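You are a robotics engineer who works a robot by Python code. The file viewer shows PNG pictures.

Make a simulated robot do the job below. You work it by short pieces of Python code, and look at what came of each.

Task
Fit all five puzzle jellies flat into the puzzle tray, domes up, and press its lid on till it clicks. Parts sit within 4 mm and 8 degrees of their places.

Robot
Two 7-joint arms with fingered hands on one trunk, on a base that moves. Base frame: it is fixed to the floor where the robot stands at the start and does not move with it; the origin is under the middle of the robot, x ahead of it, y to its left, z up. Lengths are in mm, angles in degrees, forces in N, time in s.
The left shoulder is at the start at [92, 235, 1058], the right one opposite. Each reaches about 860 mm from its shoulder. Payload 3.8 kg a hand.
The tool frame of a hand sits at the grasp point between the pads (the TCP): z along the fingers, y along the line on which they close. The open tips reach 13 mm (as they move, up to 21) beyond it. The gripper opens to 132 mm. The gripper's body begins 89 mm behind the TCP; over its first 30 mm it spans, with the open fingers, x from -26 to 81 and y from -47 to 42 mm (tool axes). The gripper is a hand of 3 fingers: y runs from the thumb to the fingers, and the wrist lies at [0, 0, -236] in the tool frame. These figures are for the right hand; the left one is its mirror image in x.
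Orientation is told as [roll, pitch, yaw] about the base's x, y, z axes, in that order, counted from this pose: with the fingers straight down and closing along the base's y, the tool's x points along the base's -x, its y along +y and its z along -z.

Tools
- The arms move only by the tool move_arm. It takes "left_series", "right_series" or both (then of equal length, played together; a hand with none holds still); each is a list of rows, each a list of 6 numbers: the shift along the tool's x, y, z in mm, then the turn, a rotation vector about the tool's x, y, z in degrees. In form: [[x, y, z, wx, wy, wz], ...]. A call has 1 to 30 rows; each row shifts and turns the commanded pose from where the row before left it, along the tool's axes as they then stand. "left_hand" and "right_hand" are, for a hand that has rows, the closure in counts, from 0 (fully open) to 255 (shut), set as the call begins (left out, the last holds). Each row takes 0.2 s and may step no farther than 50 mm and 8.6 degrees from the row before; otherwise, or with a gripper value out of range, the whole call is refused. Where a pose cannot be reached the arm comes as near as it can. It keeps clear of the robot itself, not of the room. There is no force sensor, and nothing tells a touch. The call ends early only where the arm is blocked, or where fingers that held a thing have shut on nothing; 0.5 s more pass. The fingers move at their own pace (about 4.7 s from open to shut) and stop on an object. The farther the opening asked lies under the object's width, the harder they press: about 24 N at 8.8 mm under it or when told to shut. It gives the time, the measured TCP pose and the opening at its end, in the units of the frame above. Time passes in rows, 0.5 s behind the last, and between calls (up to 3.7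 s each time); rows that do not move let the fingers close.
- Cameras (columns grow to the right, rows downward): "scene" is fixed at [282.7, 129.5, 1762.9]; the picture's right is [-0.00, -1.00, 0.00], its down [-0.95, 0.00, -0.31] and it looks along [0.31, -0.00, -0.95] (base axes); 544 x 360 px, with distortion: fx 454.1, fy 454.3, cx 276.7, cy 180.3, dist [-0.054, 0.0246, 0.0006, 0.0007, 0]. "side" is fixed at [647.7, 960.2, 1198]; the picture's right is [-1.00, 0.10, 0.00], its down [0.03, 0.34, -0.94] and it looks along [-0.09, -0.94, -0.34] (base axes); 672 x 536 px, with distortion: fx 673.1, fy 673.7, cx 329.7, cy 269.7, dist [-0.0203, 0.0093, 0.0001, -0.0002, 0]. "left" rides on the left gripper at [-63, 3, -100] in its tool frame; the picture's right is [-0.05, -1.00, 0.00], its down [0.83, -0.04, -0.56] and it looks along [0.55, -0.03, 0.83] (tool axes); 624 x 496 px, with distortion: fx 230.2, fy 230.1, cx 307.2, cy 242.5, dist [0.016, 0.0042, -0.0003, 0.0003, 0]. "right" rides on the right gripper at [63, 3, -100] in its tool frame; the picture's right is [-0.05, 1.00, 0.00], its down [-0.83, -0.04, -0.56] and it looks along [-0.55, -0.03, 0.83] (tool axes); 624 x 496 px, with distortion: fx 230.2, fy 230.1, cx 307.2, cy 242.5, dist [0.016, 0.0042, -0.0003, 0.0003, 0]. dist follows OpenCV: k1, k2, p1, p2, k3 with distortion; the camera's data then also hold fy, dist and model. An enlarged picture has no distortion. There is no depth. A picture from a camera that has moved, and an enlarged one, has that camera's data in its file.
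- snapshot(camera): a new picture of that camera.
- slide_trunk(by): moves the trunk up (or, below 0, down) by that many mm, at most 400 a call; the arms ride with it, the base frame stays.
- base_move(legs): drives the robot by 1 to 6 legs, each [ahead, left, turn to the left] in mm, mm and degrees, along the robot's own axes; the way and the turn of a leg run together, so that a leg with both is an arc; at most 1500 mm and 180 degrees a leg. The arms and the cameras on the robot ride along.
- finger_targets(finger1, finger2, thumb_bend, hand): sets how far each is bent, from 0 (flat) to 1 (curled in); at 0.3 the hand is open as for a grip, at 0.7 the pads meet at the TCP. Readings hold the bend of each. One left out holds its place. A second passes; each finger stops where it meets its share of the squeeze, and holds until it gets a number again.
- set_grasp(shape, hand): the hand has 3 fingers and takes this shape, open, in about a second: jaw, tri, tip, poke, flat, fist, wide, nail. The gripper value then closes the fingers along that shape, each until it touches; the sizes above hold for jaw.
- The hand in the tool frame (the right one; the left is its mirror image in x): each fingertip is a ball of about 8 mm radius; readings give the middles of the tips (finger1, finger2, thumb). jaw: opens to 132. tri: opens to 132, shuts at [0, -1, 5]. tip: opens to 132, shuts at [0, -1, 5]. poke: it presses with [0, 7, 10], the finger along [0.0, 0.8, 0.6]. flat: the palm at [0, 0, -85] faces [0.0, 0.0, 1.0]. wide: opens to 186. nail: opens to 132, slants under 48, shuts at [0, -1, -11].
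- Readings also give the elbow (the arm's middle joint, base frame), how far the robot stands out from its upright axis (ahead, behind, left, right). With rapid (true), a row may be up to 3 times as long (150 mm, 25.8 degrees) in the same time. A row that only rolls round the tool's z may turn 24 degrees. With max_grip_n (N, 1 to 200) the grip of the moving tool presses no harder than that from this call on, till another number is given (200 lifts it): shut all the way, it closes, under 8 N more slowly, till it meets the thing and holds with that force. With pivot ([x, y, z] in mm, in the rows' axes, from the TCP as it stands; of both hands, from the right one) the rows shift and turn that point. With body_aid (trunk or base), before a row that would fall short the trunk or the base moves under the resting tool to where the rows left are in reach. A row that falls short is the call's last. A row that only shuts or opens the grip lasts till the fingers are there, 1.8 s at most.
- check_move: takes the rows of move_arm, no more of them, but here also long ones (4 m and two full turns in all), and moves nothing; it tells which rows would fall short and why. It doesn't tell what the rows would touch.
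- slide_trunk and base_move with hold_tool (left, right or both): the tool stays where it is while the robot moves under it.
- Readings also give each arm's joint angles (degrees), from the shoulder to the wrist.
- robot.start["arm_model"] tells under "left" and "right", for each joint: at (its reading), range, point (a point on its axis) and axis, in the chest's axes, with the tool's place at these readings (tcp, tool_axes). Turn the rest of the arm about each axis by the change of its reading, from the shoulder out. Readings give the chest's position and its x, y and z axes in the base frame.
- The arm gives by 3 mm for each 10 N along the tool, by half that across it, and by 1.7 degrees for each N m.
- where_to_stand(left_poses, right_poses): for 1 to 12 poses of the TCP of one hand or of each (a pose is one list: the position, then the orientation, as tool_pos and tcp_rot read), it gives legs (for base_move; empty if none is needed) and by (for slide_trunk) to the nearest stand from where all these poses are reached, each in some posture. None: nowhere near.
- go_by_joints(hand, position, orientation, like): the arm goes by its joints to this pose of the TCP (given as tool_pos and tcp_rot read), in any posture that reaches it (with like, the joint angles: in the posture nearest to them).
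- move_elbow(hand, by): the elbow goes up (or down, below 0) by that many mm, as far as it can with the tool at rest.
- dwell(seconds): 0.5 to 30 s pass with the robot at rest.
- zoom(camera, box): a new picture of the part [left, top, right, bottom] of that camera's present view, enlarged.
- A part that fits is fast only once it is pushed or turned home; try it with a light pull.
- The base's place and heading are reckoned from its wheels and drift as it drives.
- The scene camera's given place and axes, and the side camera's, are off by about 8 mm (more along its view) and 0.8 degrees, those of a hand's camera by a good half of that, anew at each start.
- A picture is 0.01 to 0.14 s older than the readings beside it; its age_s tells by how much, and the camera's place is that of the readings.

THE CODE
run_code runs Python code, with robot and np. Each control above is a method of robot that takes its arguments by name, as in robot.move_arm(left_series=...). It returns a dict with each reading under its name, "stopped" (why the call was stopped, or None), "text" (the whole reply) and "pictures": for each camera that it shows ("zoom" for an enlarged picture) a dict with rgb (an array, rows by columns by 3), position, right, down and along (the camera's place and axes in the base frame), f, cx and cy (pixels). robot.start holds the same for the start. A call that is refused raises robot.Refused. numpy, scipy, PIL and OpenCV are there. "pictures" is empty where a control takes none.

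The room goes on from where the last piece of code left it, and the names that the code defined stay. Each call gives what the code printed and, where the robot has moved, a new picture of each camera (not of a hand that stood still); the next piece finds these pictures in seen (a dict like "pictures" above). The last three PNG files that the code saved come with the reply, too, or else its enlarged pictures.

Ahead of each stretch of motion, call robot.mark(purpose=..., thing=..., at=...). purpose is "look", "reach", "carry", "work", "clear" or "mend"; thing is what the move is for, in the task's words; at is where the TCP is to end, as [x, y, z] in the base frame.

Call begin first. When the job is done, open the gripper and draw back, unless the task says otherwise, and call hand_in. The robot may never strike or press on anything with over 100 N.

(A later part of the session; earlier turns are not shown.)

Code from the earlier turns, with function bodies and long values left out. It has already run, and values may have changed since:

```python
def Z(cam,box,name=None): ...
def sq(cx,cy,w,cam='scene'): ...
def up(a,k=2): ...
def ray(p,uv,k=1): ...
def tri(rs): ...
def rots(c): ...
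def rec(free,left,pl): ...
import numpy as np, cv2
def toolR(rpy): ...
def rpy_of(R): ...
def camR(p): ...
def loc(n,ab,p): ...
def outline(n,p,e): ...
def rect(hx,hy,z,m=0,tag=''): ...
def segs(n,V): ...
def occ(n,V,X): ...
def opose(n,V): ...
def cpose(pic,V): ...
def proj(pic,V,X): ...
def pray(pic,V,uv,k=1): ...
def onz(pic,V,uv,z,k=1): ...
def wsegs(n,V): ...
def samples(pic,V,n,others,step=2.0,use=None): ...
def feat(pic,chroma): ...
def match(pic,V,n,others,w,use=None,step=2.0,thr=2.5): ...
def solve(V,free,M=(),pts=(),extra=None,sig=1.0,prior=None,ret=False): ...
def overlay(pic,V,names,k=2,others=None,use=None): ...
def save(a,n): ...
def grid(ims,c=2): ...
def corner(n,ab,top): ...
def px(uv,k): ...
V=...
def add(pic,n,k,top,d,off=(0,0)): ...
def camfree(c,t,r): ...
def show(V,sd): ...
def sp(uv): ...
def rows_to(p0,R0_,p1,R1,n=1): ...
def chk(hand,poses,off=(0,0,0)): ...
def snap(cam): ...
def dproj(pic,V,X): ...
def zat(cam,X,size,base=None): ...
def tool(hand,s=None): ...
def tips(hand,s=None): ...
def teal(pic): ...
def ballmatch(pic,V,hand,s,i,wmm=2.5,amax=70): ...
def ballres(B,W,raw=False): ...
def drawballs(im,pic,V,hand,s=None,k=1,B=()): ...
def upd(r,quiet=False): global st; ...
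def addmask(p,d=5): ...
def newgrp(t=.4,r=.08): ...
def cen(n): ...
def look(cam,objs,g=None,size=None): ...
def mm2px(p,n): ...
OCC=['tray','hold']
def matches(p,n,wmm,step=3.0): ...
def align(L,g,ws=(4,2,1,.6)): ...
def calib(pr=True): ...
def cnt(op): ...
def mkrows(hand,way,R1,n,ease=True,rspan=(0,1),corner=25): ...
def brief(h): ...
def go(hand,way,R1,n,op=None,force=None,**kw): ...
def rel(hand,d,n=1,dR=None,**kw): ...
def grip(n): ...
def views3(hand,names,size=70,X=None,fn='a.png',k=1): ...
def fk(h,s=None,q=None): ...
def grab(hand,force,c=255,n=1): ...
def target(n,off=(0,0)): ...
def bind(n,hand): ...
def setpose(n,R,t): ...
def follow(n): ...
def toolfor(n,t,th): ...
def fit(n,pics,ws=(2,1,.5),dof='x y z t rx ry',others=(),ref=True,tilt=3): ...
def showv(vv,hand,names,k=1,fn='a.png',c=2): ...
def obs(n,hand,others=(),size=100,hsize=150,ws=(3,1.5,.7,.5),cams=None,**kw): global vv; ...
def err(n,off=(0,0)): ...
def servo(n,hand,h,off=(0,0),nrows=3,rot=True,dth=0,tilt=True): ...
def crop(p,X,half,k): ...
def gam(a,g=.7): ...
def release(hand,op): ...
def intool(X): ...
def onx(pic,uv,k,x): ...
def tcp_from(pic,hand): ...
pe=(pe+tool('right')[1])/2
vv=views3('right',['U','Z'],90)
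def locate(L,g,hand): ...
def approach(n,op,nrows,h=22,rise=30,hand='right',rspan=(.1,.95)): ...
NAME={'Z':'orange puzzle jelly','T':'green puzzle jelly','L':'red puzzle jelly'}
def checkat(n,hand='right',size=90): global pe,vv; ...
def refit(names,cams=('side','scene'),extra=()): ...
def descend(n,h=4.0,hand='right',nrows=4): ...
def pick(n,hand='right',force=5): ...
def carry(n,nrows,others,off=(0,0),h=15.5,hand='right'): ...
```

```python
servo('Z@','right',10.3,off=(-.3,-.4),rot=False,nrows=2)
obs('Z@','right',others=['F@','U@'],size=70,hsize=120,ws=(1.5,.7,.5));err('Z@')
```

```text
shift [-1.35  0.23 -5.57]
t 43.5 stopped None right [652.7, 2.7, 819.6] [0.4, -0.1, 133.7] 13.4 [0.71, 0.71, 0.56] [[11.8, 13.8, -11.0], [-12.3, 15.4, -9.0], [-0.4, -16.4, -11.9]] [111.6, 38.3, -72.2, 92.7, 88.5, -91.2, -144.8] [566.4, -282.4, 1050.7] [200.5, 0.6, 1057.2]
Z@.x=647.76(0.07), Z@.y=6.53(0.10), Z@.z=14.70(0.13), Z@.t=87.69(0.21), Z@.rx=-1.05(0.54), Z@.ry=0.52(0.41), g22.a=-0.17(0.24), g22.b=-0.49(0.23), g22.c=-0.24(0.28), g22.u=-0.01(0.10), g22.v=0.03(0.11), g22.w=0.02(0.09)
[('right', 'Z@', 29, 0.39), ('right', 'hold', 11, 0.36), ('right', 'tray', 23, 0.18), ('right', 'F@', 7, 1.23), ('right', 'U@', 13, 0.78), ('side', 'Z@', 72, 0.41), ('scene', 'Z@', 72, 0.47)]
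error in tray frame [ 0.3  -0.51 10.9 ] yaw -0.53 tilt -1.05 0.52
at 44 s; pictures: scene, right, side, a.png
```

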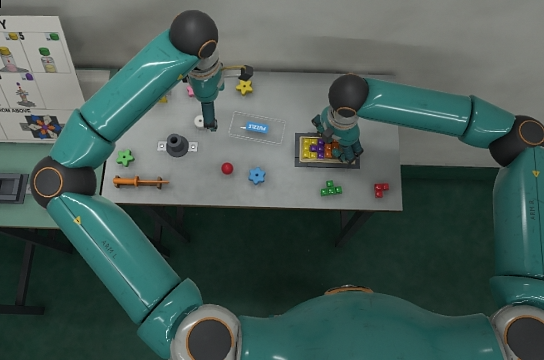

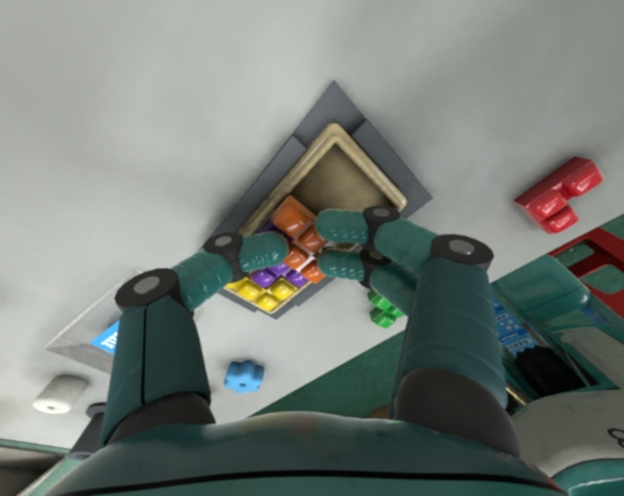

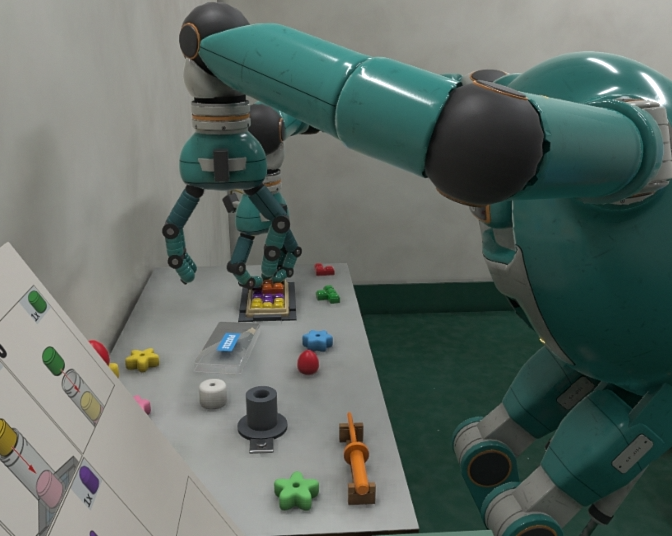

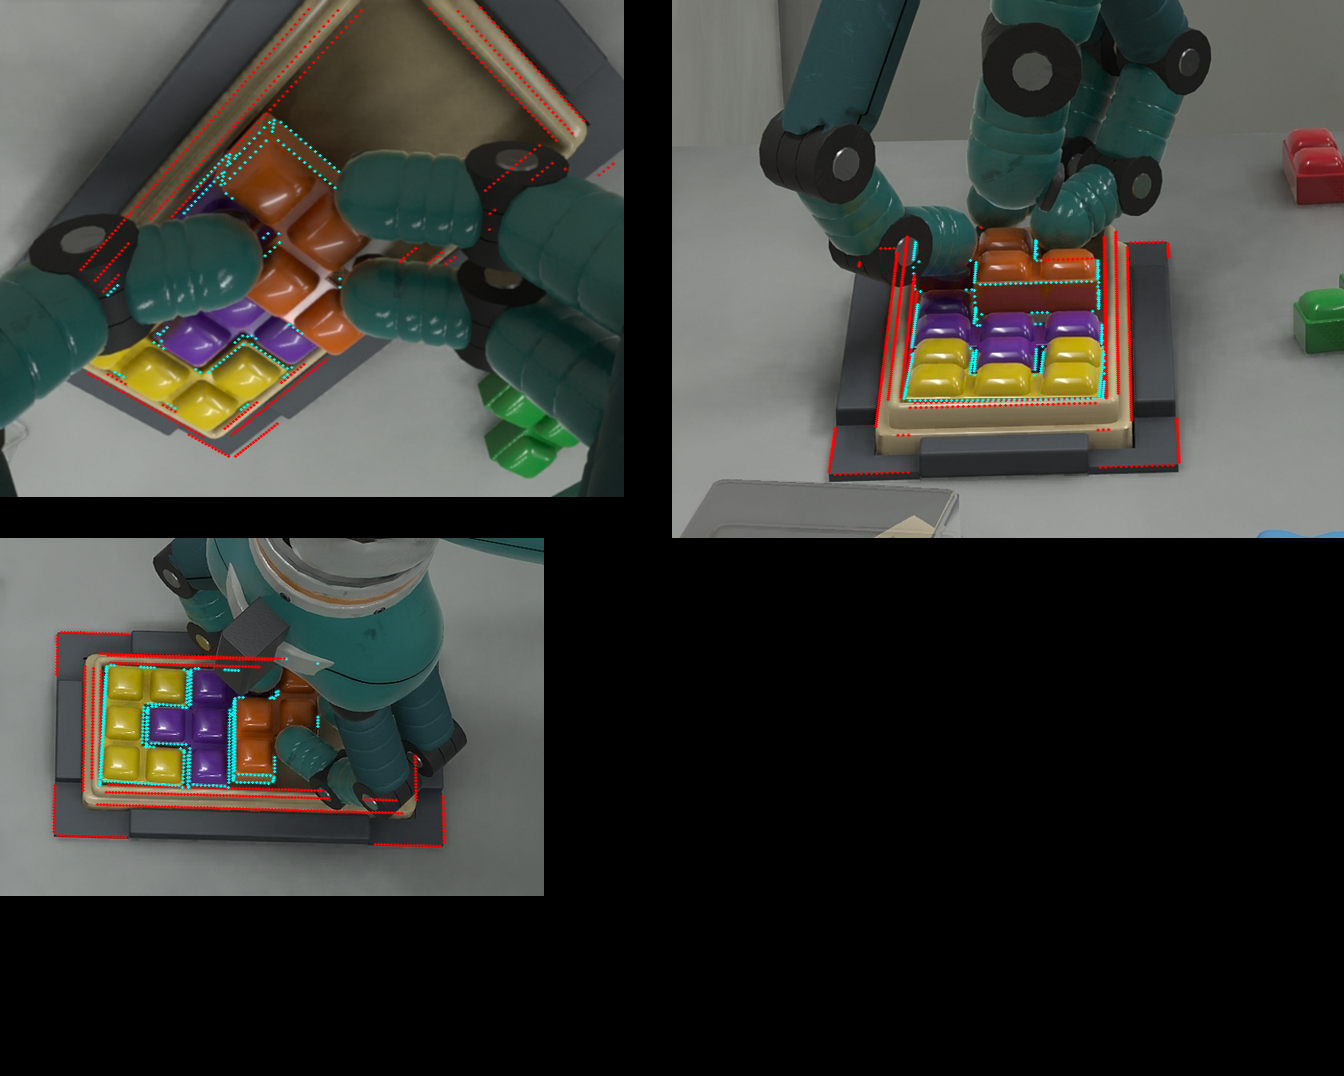

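```python
obs('Z@','right',others=['F@','U@'],size=70,hsize=150,ws=(3,2,1.5,.7,.5));err('Z@')
save(grid([overlay(vv[0],V,['Z@'],2,others=OCC)[100:800,300:1000],overlay(vv[1],V,['Z@'],3,others=OCC)[550:1250,650:1350],overlay(vv[2],V,['Z@'],4,others=OCC)[400:1100,700:1400]]),'a.png')
```

```text
Z@.x=647.90(0.07), Z@.y=6.55(0.11), Z@.z=14.52(0.13), Z@.t=88.04(0.21), Z@.rx=-0.60(0.57), Z@.ry=0.54(0.40), g23.a=-1.61(0.22), g23.b=-0.38(0.23), g23.c=-0.09(0.25), g23.u=-0.05(0.09), g23.v=0.05(0.10), g23.w=0.06(0.07)
[('right', 'Z@', 49, 0.31), ('right', 'hold', 35, 0.35), ('right', 'tray', 30, 0.25), ('right', 'F@', 12, 1.63), ('right', 'U@', 15, 0.87), ('side', 'Z@', 72, 0.42), ('scene', 'Z@', 71, 0.69)]
error in tray frame [ 0.44 -0.48 10.72] yaw -0.19 tilt -0.6 0.54
at 44 s; pictures: a.png
```

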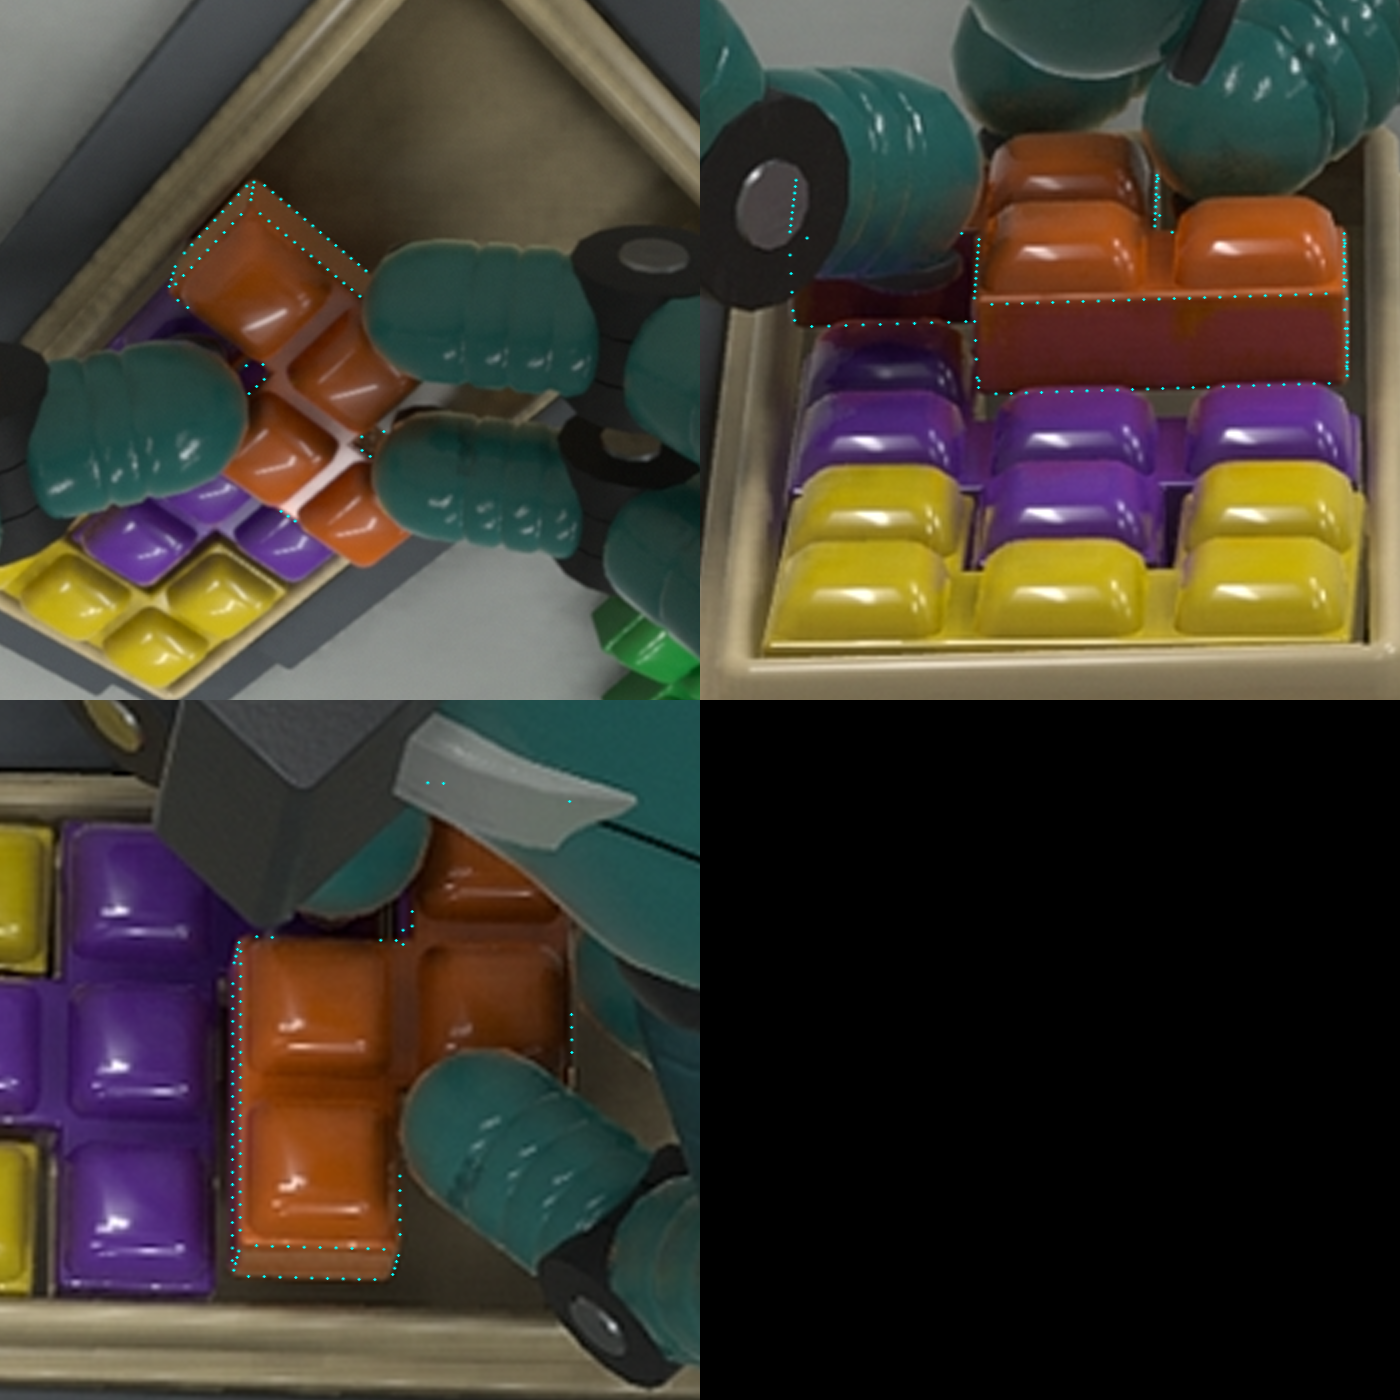

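```python
servo('Z@','right',6.9,off=(-.4,-.3),rot=False,nrows=2)
obs('Z@','right',others=['F@','U@'],size=70,hsize=150,ws=(3,2,1.5,.7,.5));err('Z@')
```

```text
shift [-0.83  0.21 -3.82]
t 44.2 stopped None right [651.4, 2.9, 814.6] [0.4, -0.1, 133.7] 13.4 [0.71, 0.71, 0.56] [[11.8, 13.8, -11.0], [-12.3, 15.4, -9.0], [-0.4, -16.4, -11.9]] [111.2, 38.2, -72.4, 92.9, 88.1, -91.0, -144.7] [570.7, -284.5, 1047.5] [200.5, 0.6, 1057.2]
Z@.x=647.02(0.07), Z@.y=6.39(0.12), Z@.z=10.51(0.16), Z@.t=87.69(0.22), Z@.rx=-0.89(0.61), Z@.ry=0.43(0.44), g24.a=-0.46(0.22), g24.b=0.25(0.22), g24.c=-1.46(0.25), g24.u=-0.06(0.09), g24.v=-0.02(0.10), g24.w=0.07(0.07)
[('right', 'Z@', 49, 0.37), ('right', 'hold', 34, 0.17), ('right', 'tray', 29, 0.34), ('right', 'F@', 11, 1.13), ('right', 'U@', 15, 0.69), ('side', 'Z@', 61, 0.45), ('scene', 'Z@', 68, 0.75)]
error in tray frame [-0.43 -0.67  6.71] yaw -0.53 tilt -0.89 0.43
at 44 s; pictures: scene, right, side, a.png
```

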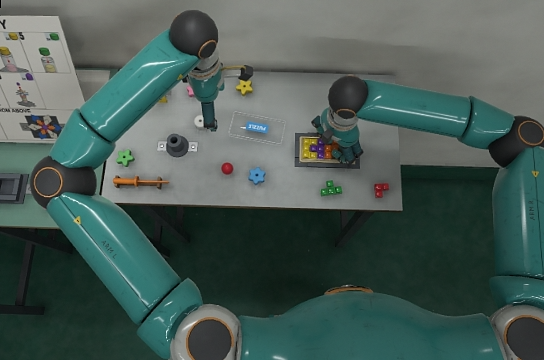

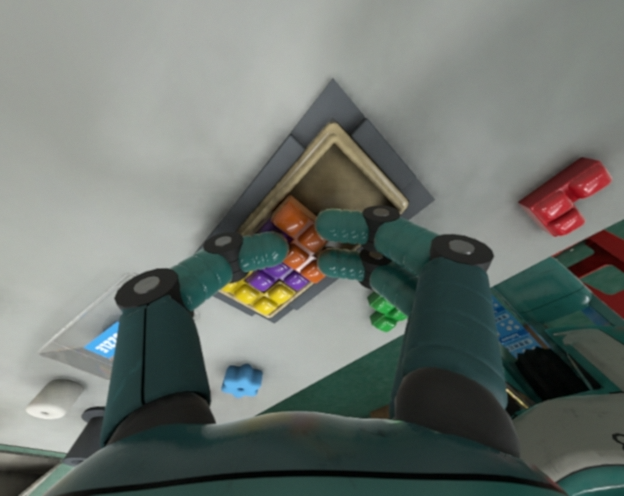

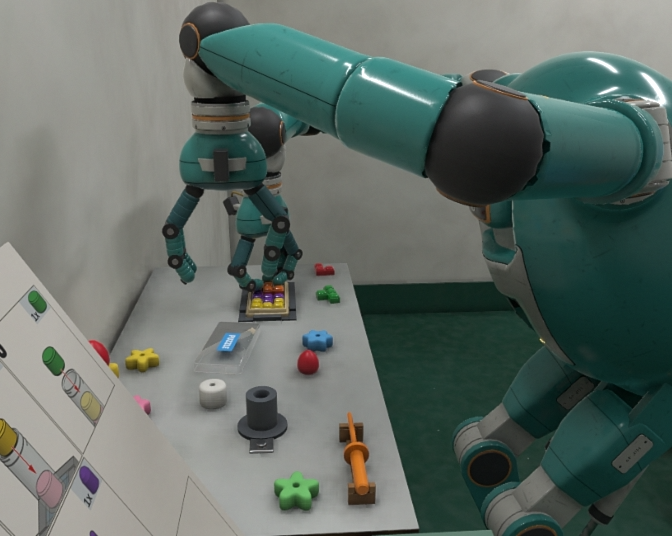

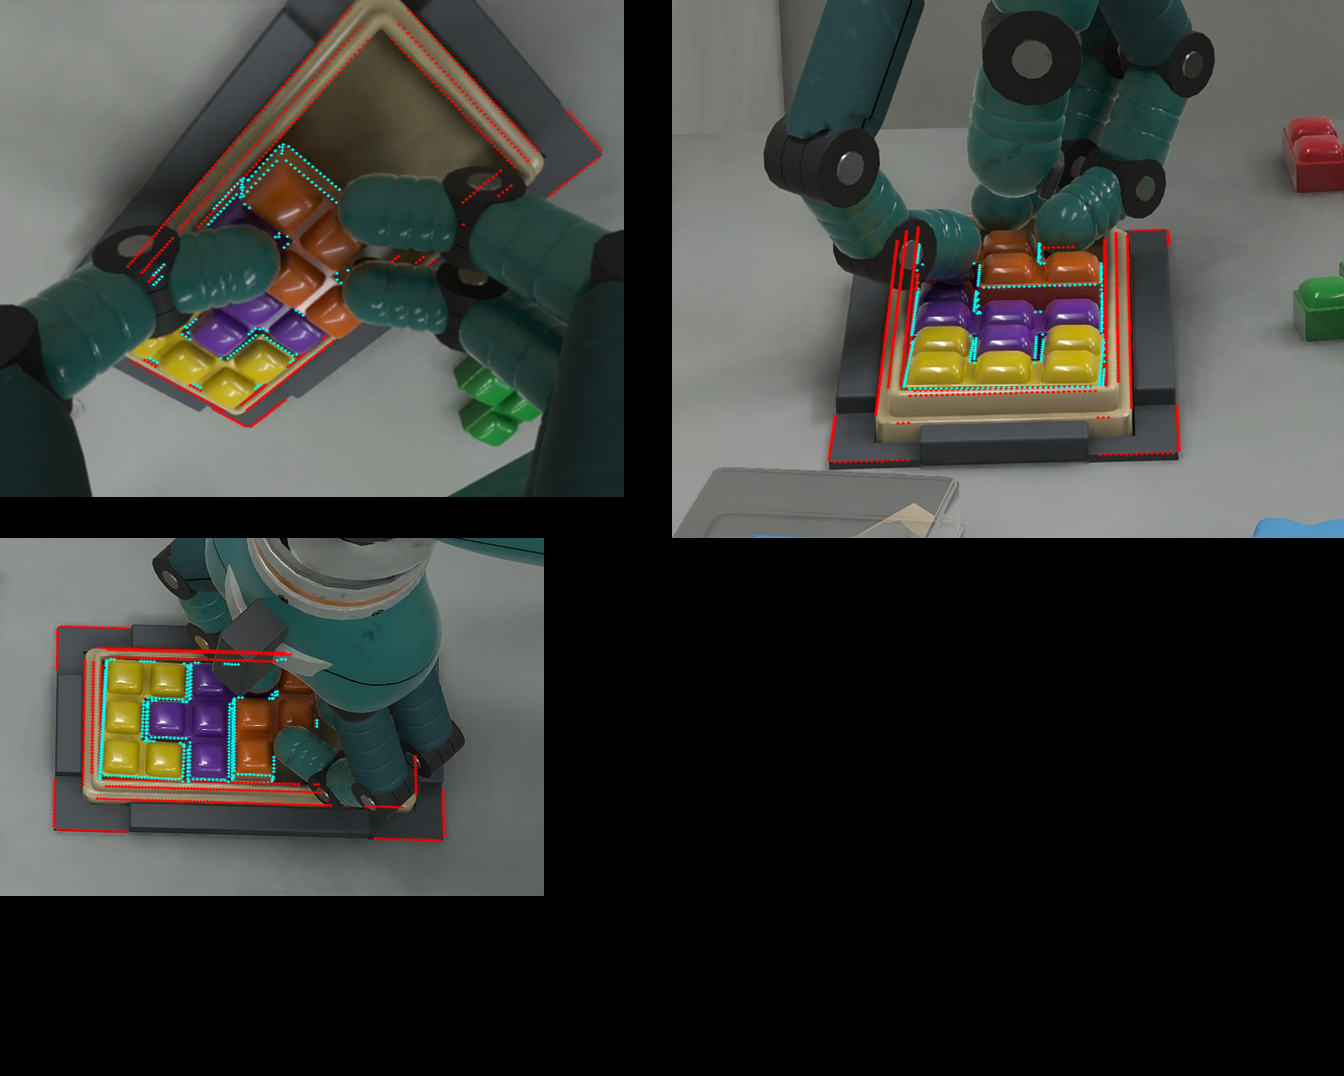

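```python
rel('right',(.1,.7,0),1)
robot.mark(purpose='clear',thing='orange puzzle jelly',at=[651,3,840])
release('right',21)
V['Z@.z']=V['fz'];V['Z@.rx']=V['Z@.ry']=0
obs('Z@','right',others=['F@','U@'],size=70,hsize=150,ws=(3,2,1.5,.7,.5));err('Z@')
```

```text
t 44.7 stopped None right [652.3, 4.0, 814.7] [0.4, -0.1, 133.7] 13.4 [0.71, 0.71, 0.56] [[11.8, 13.8, -11.0], [-12.3, 15.4, -9.0], [-0.4, -16.4, -11.9]] [111.3, 38.1, -72.4, 92.8, 88.1, -91.0, -144.6] [570.0, -282.0, 1050.8] [200.5, 0.6, 1057.2]
t 45.7 stopped None right [652.3, 4.1, 814.9] [0.4, -0.1, 133.7] 20.0 [0.69, 0.69, 0.53] [[12.5, 18.7, -10.2], [-12.4, 19.3, -9.3], [0.2, -20.7, -12.2]] [111.3, 38.1, -72.4, 92.8, 88.1, -91.0, -144.6] [570.0, -282.0, 1050.8] [200.5, 0.6, 1057.2]
Z@.x=647.44(0.11), Z@.y=6.98(0.10), Z@.z=4.25(0.13), Z@.t=87.94(0.21), Z@.rx=-0.74(0.57), Z@.ry=0.37(0.64), g25.a=-0.89(0.23), g25.b=-0.85(0.21), g25.c=-0.79(0.24), g25.u=-0.10(0.08), g25.v=0.04(0.10), g25.w=0.03(0.07)
[('right', 'Z@', 60, 0.35), ('right', 'hold', 33, 0.15), ('right', 'tray', 29, 0.85), ('right', 'F@', 14, 0.9), ('right', 'U@', 14, 1.0), ('side', 'Z@', 39, 0.43), ('scene', 'Z@', 80, 0.47)]
error in tray frame [-0.03 -0.07  0.45] yaw -0.28 tilt -0.74 0.37
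at 46 s; pictures: scene, right, side, a.png
```

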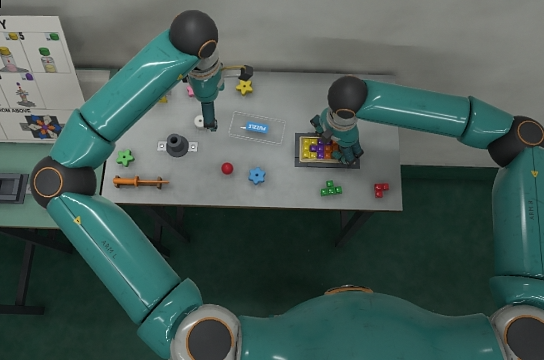

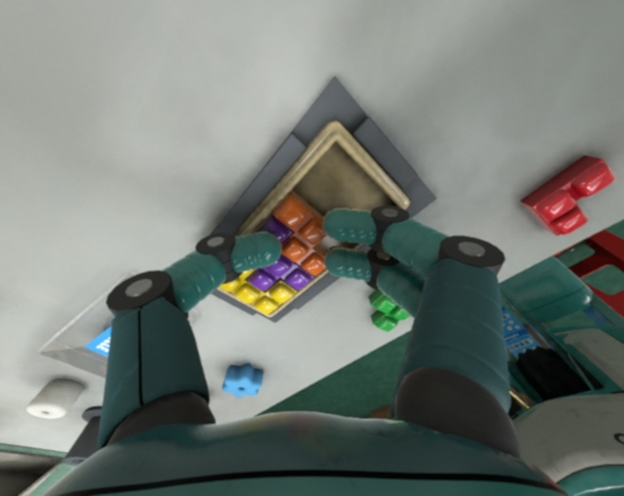

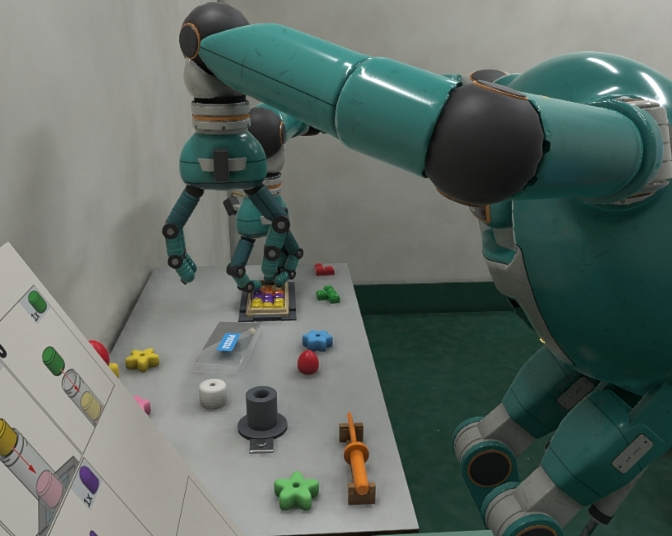

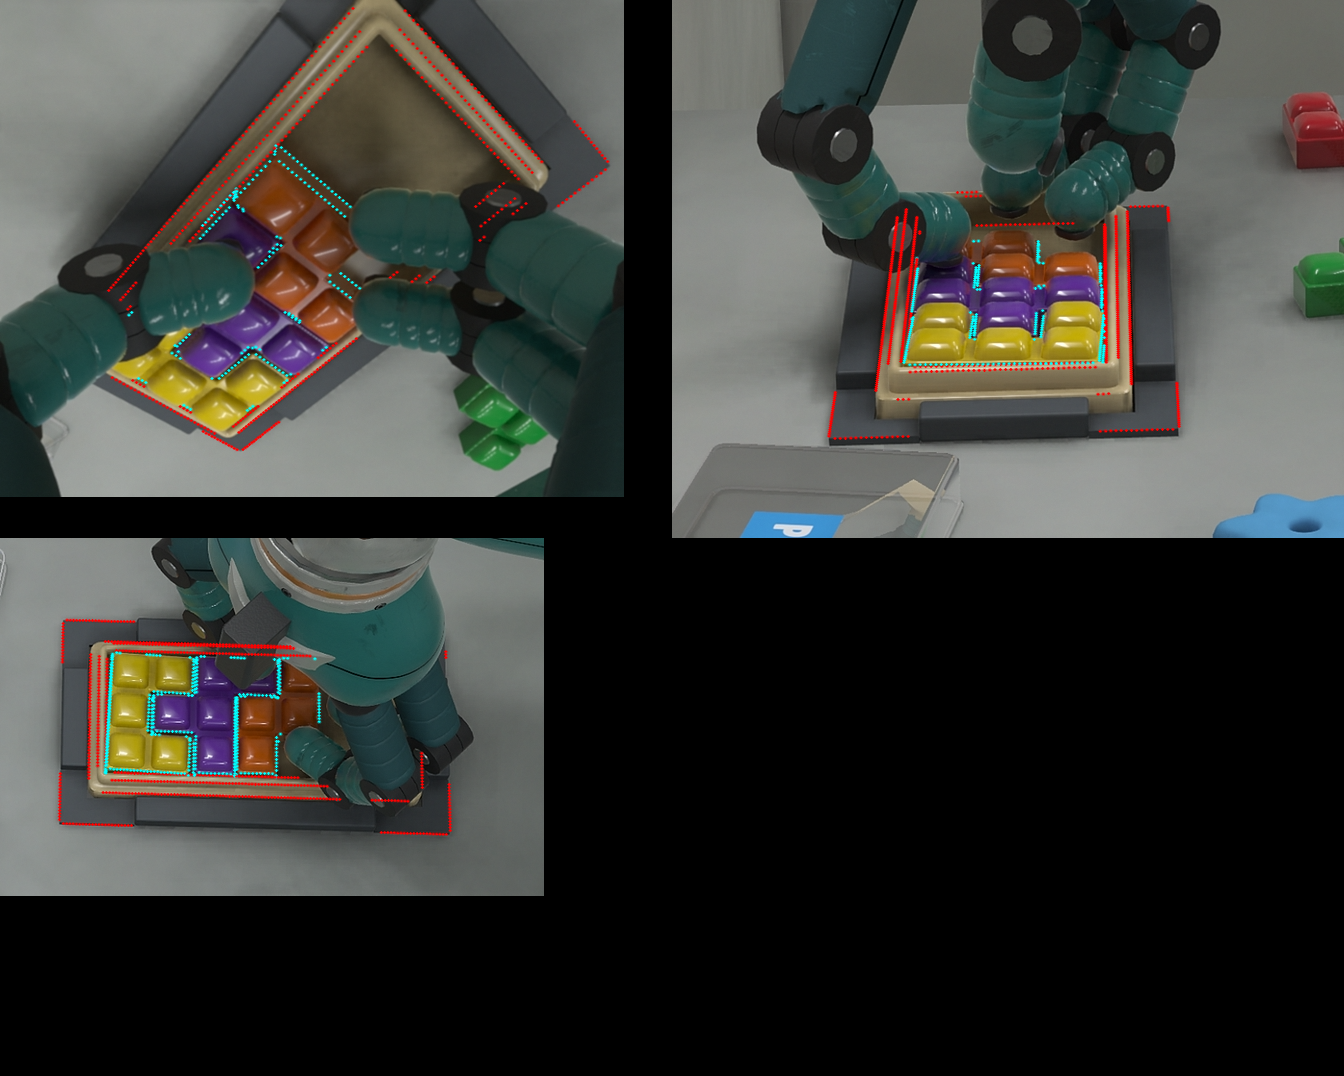

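```python
approach('T',36,9);checkat('T',size=130);refit(['U@','F@','Z@'])
```

```text
[558.61  11.45] 98.55392675300014 20.080892438449876 6.101039138873776
t 47.9 stopped None right [558.8, 11.8, 822.0] [-0.2, -0.1, 98.6] 32.4 [0.64, 0.64, 0.46] [[11.9, 24.5, -10.1], [-12.0, 26.7, -9.7], [0.2, -27.1, -12.0]] [111.7, 39.1, -72.4, 111.9, 88.8, -91.2, -91.4] [565.8, -288.5, 1051.9] [200.5, 0.6, 1057.2]
tcp by camera [557.62  11.97 822.52] reading [558.8  11.8 822. ] fk [559.74  12.67 823.47]
wanted (array([558.61,  11.45]), 98.55392675300014) height 22.143970559683225
tray [647.71, 15.06, -1.75]
U@ error in tray frame [-0.1   0.01  0.  ] yaw -2.33 tilt 0 0
F@ error in tray frame [-0.12 -0.52  0.  ] yaw -0.39 tilt 0 0
Z@ error in tray frame [ 0.07 -0.07  0.  ] yaw -0.09 tilt 0 0
at 48 s; pictures: scene, right, side, a.png
```

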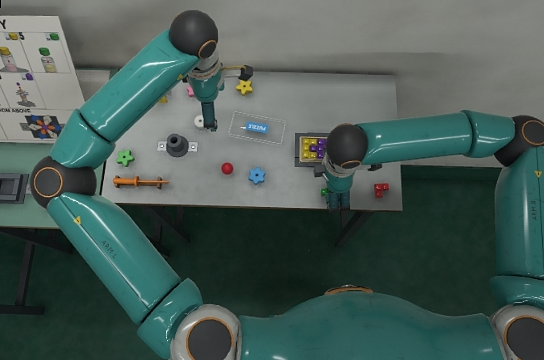

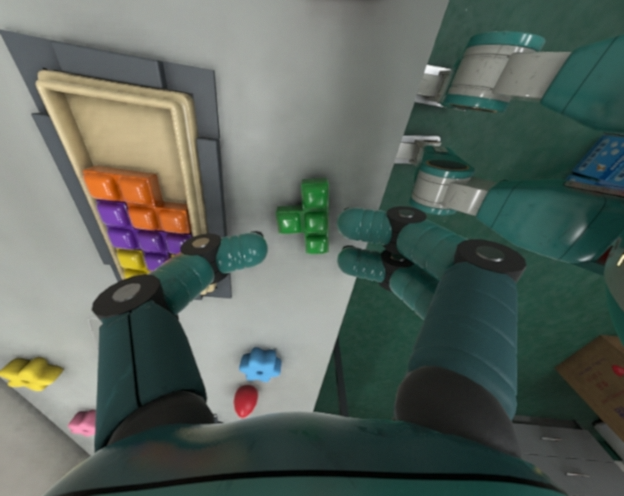

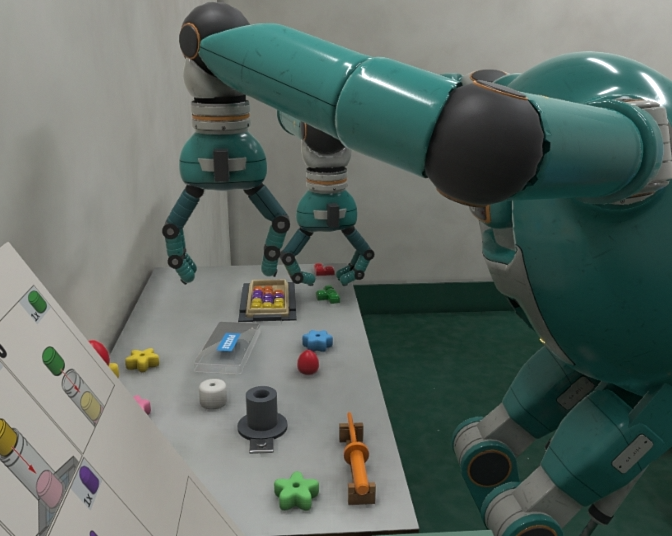

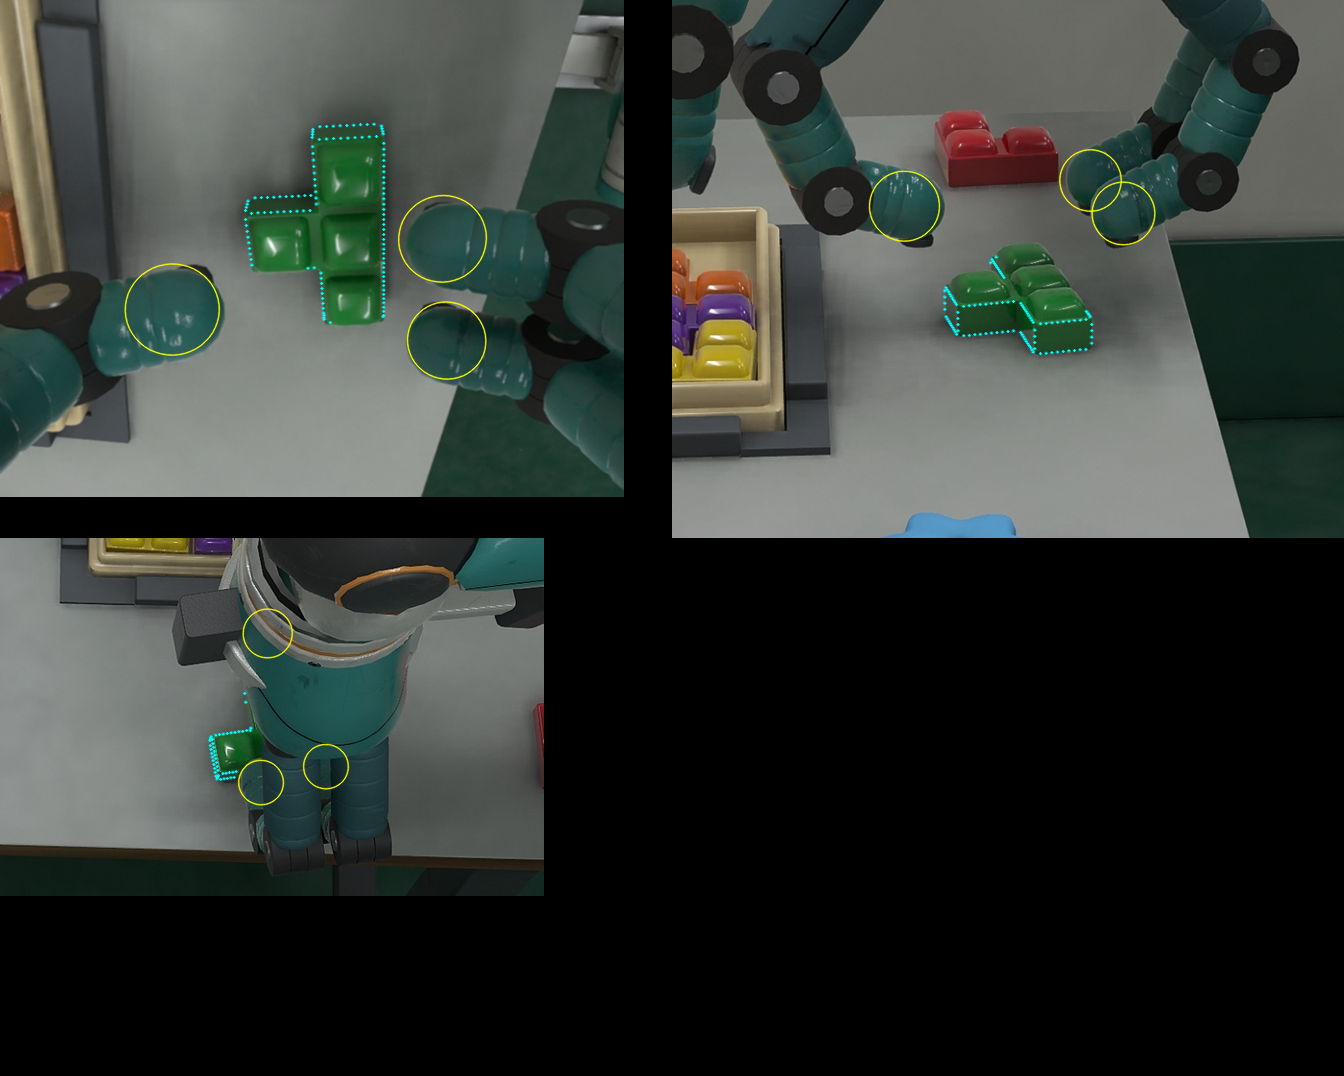

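```python
descend('T',4.0);checkat('T')
```

```text
[  0.16  -0.65 -18.25]
t 49.2 stopped None right [557.2, 10.1, 804.8] [0.2, 0.0, 98.6] 32.4 [0.64, 0.64, 0.46] [[11.9, 24.5, -10.1], [-12.0, 26.7, -9.7], [0.2, -27.1, -12.0]] [110.4, 39.1, -74.3, 112.0, 87.3, -89.4, -91.3] [567.0, -287.4, 1046.8] [200.4, 0.7, 1057.6]
tcp by camera [555.64  10.18 804.18] reading [557.2  10.1 804.8] fk [558.09  10.53 805.61]
wanted (array([558.61,  11.45]), 98.55392675300014) height 3.8055538596360066
at 49 s; pictures: scene, right, side, a.png
```

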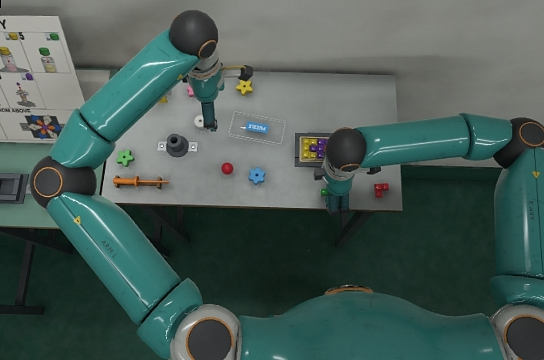

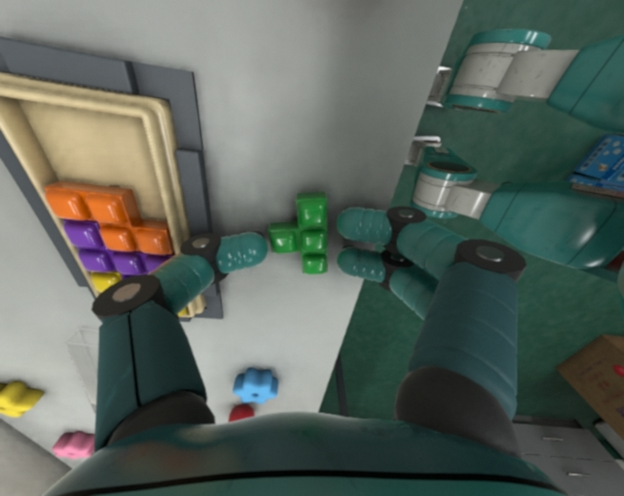

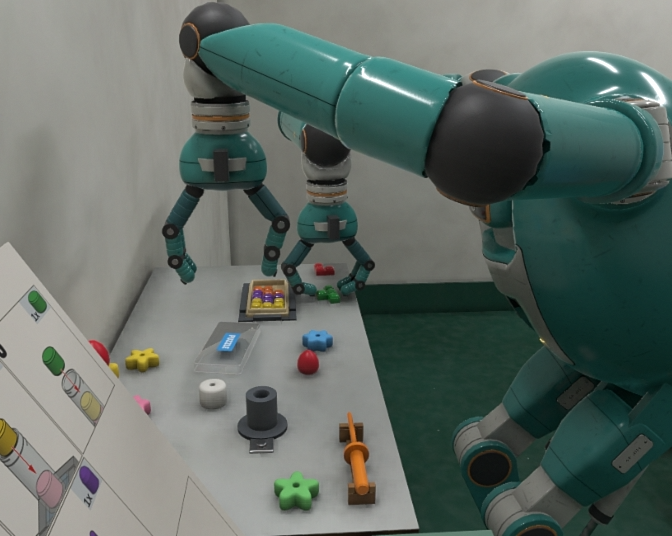

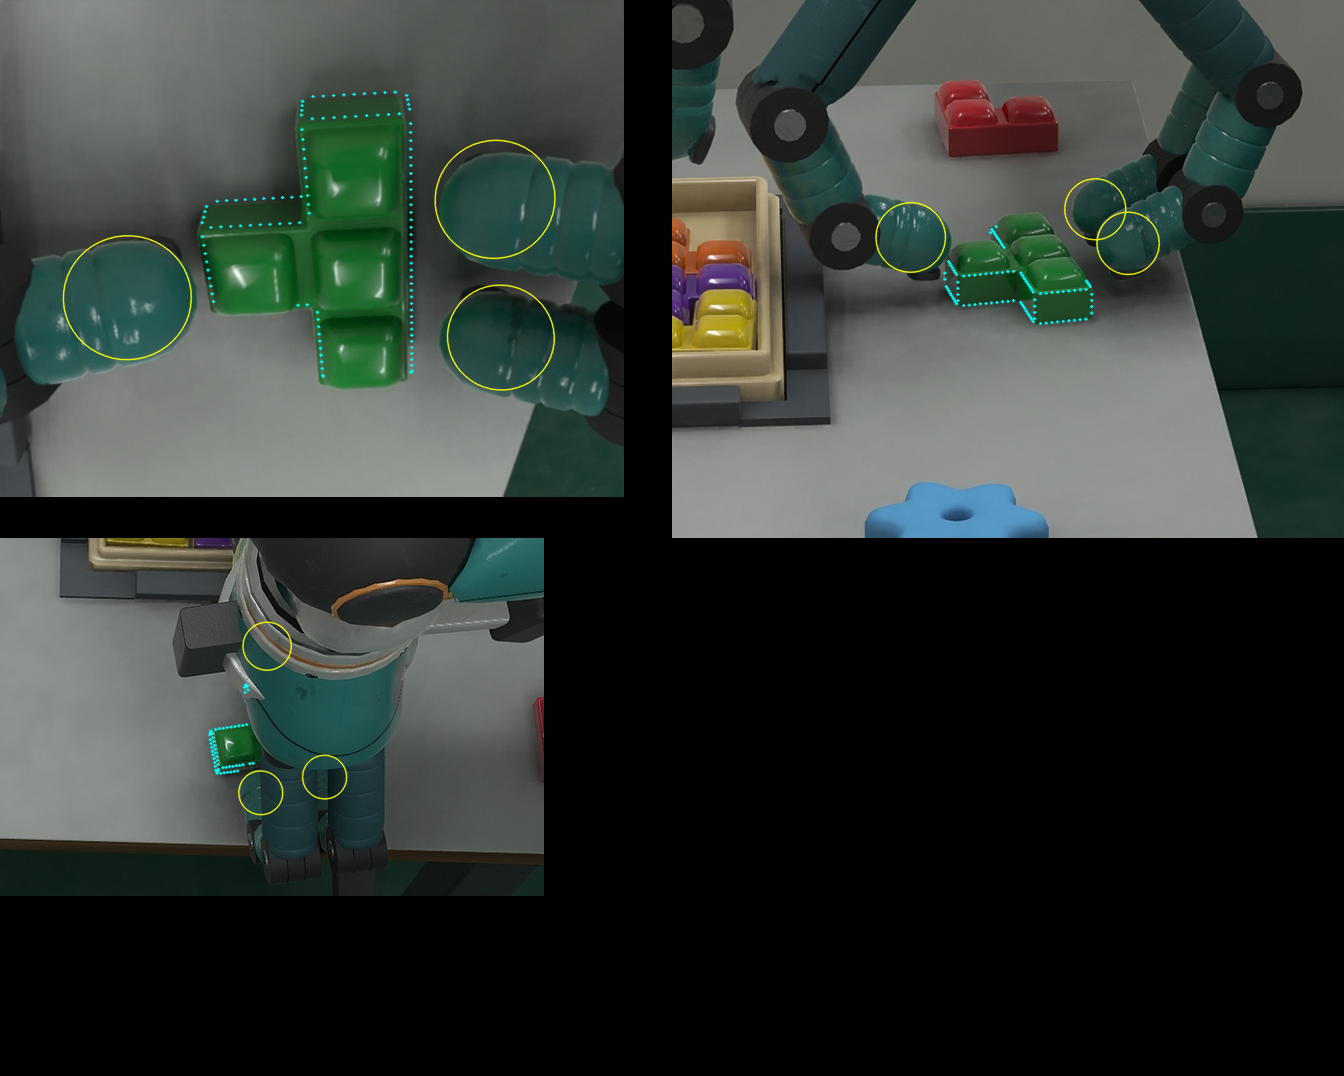

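```python
pick('T')
```

```text
t 50.3 stopped None right [557.4, 9.8, 804.9] [0.2, 0.0, 98.6] 24.2 [0.69, 0.69, 0.51] [[12.2, 18.9, -10.7], [-12.1, 18.4, -10.8], [0.1, -23.1, -11.6]] [110.4, 39.1, -74.3, 112.1, 87.2, -89.4, -91.3] [568.5, -288.6, 1046.1] [200.4, 0.6, 1057.6]
t 51.4 stopped None right [557.4, 11.2, 822.8] [0.2, 0.0, 98.6] 23.7 [0.69, 0.69, 0.51] [[12.2, 18.9, -10.7], [-12.1, 18.4, -10.8], [0.1, -23.1, -11.6]] [112.0, 39.5, -72.6, 112.0, 89.6, -90.9, -91.3] [566.6, -287.9, 1055.3] [200.4, 0.6, 1057.6]
T@.x=558.53(0.08), T@.y=12.08(0.19), T@.z=20.11(0.12), T@.t=8.23(0.16), T@.rx=0.52(0.35), T@.ry=0.28(0.36), g28.a=0.38(0.26), g28.b=-0.81(0.31), g28.c=-0.22(0.36), g28.u=-0.06(0.11), g28.v=-0.02(0.12), g28.w=-0.04(0.11)
[('right', 'T@', 69, 0.24), ('side', 'T@', 75, 0.24), ('scene', 'T@', 23, 0.49)]
at 51 s; pictures: scene, right, side, a.png
```

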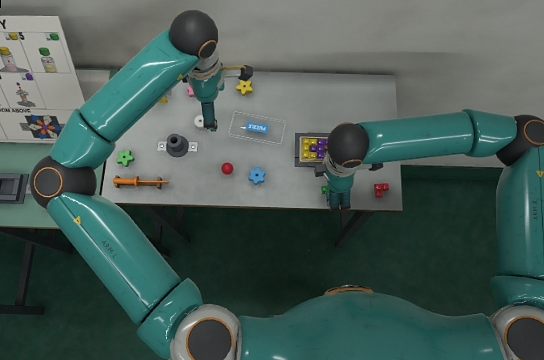

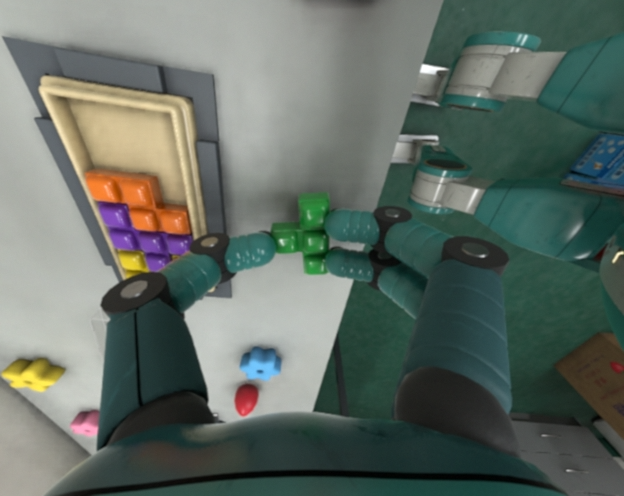

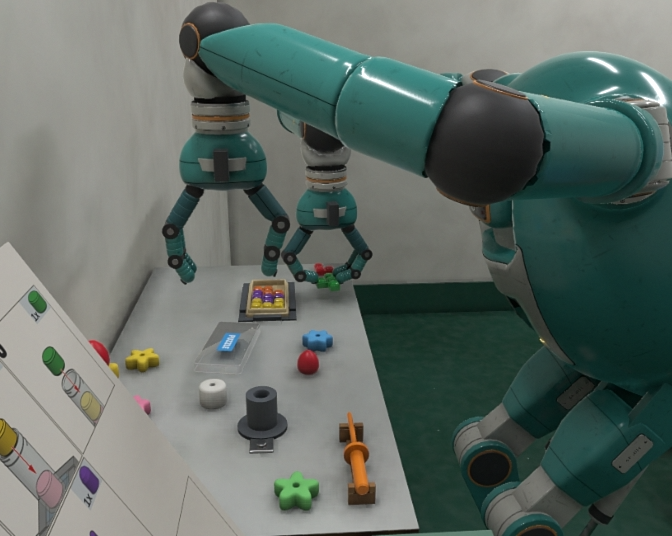

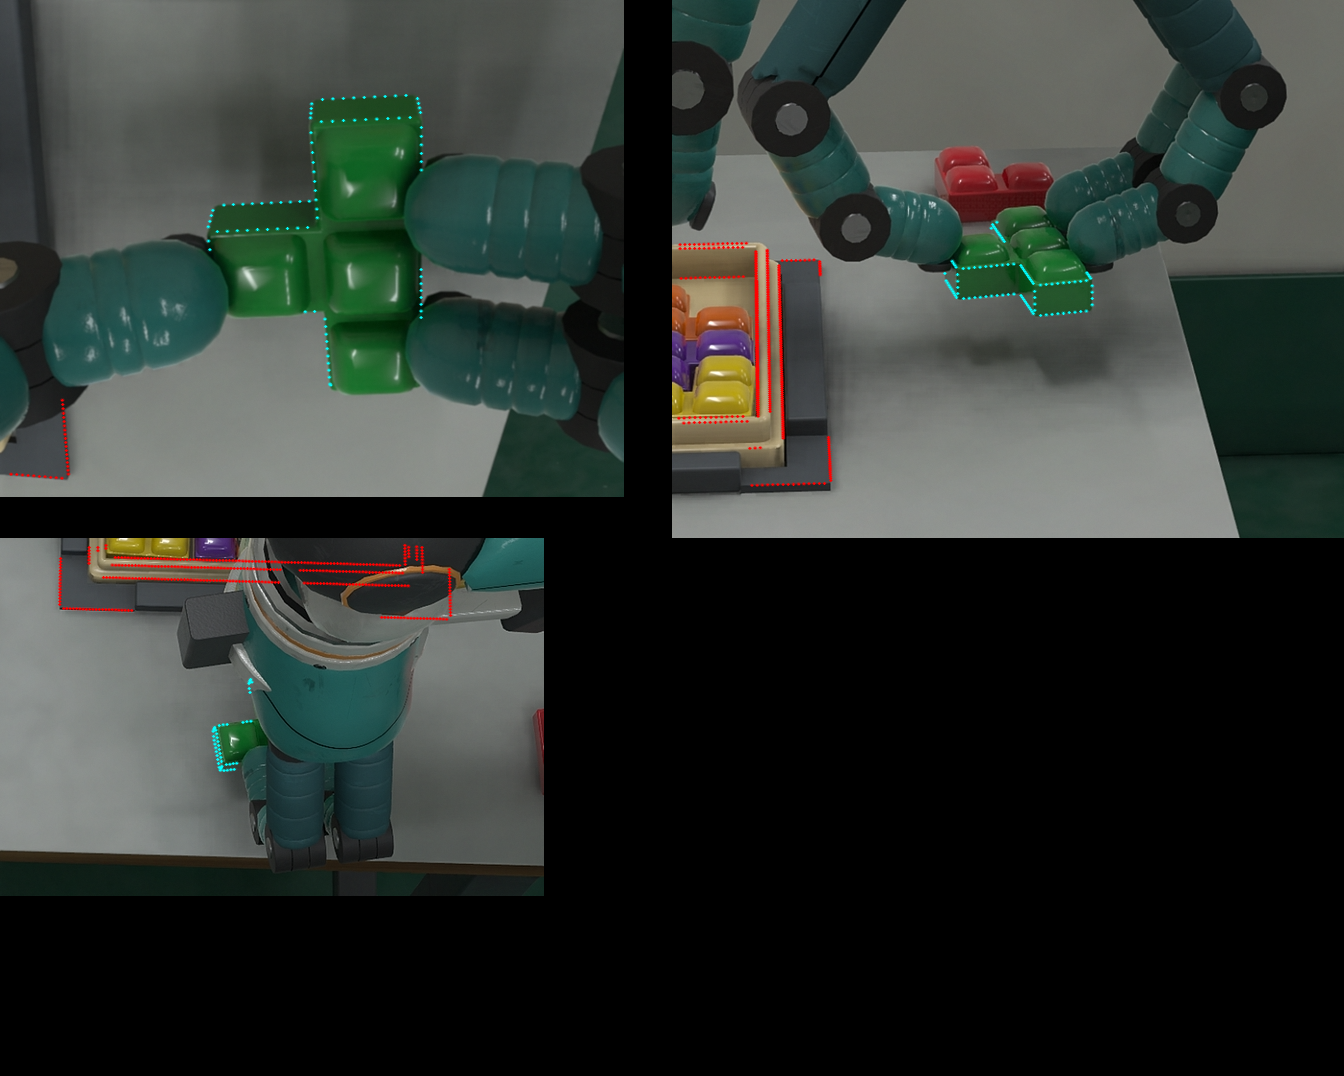

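```python
carry('T',8,['F@','U@','Z@'],off=(-.2,0))
```

```text
[637.26 -17.32 806.49] [-0.    0.56 88.62]
17.739918273828415 1.7537496196347762
t 53.3 stopped None right [638.5, -17.1, 823.3] [0.0, 1.0, 88.9] 23.7 [0.69, 0.69, 0.51] [[12.2, 18.9, -10.7], [-12.1, 18.4, -10.8], [0.1, -23.1, -11.6]] [112.1, 42.6, -73.1, 98.9, 89.9, -91.0, -97.7] [565.5, -305.5, 1058.6] [200.0, 0.3, 1055.2]
T@.x=639.47(0.06), T@.y=-17.97(0.11), T@.z=20.40(0.11), T@.t=-1.21(0.17), T@.rx=-0.91(0.41), T@.ry=0.70(0.41), g29.a=-0.48(0.23), g29.b=0.79(0.16), g29.c=-0.14(0.19), g29.u=-0.10(0.07), g29.v=-0.01(0.09), g29.w=-0.09(0.04)
[('right', 'T@', 67, 0.38), ('right', 'hold', 80, 0.17), ('right', 'tray', 70, 0.24), ('right', 'F@', 26, 0.44), ('right', 'U@', 38, 0.64), ('right', 'Z@', 5, 0.68), ('side', 'T@', 81, 0.27), ('scene', 'T@', 29, 0.26)]
error in tray frame [ 0.77 -1.27 16.6 ] yaw 0.54 tilt -0.91 0.7
at 53 s; pictures: scene, right, side, a.png
```

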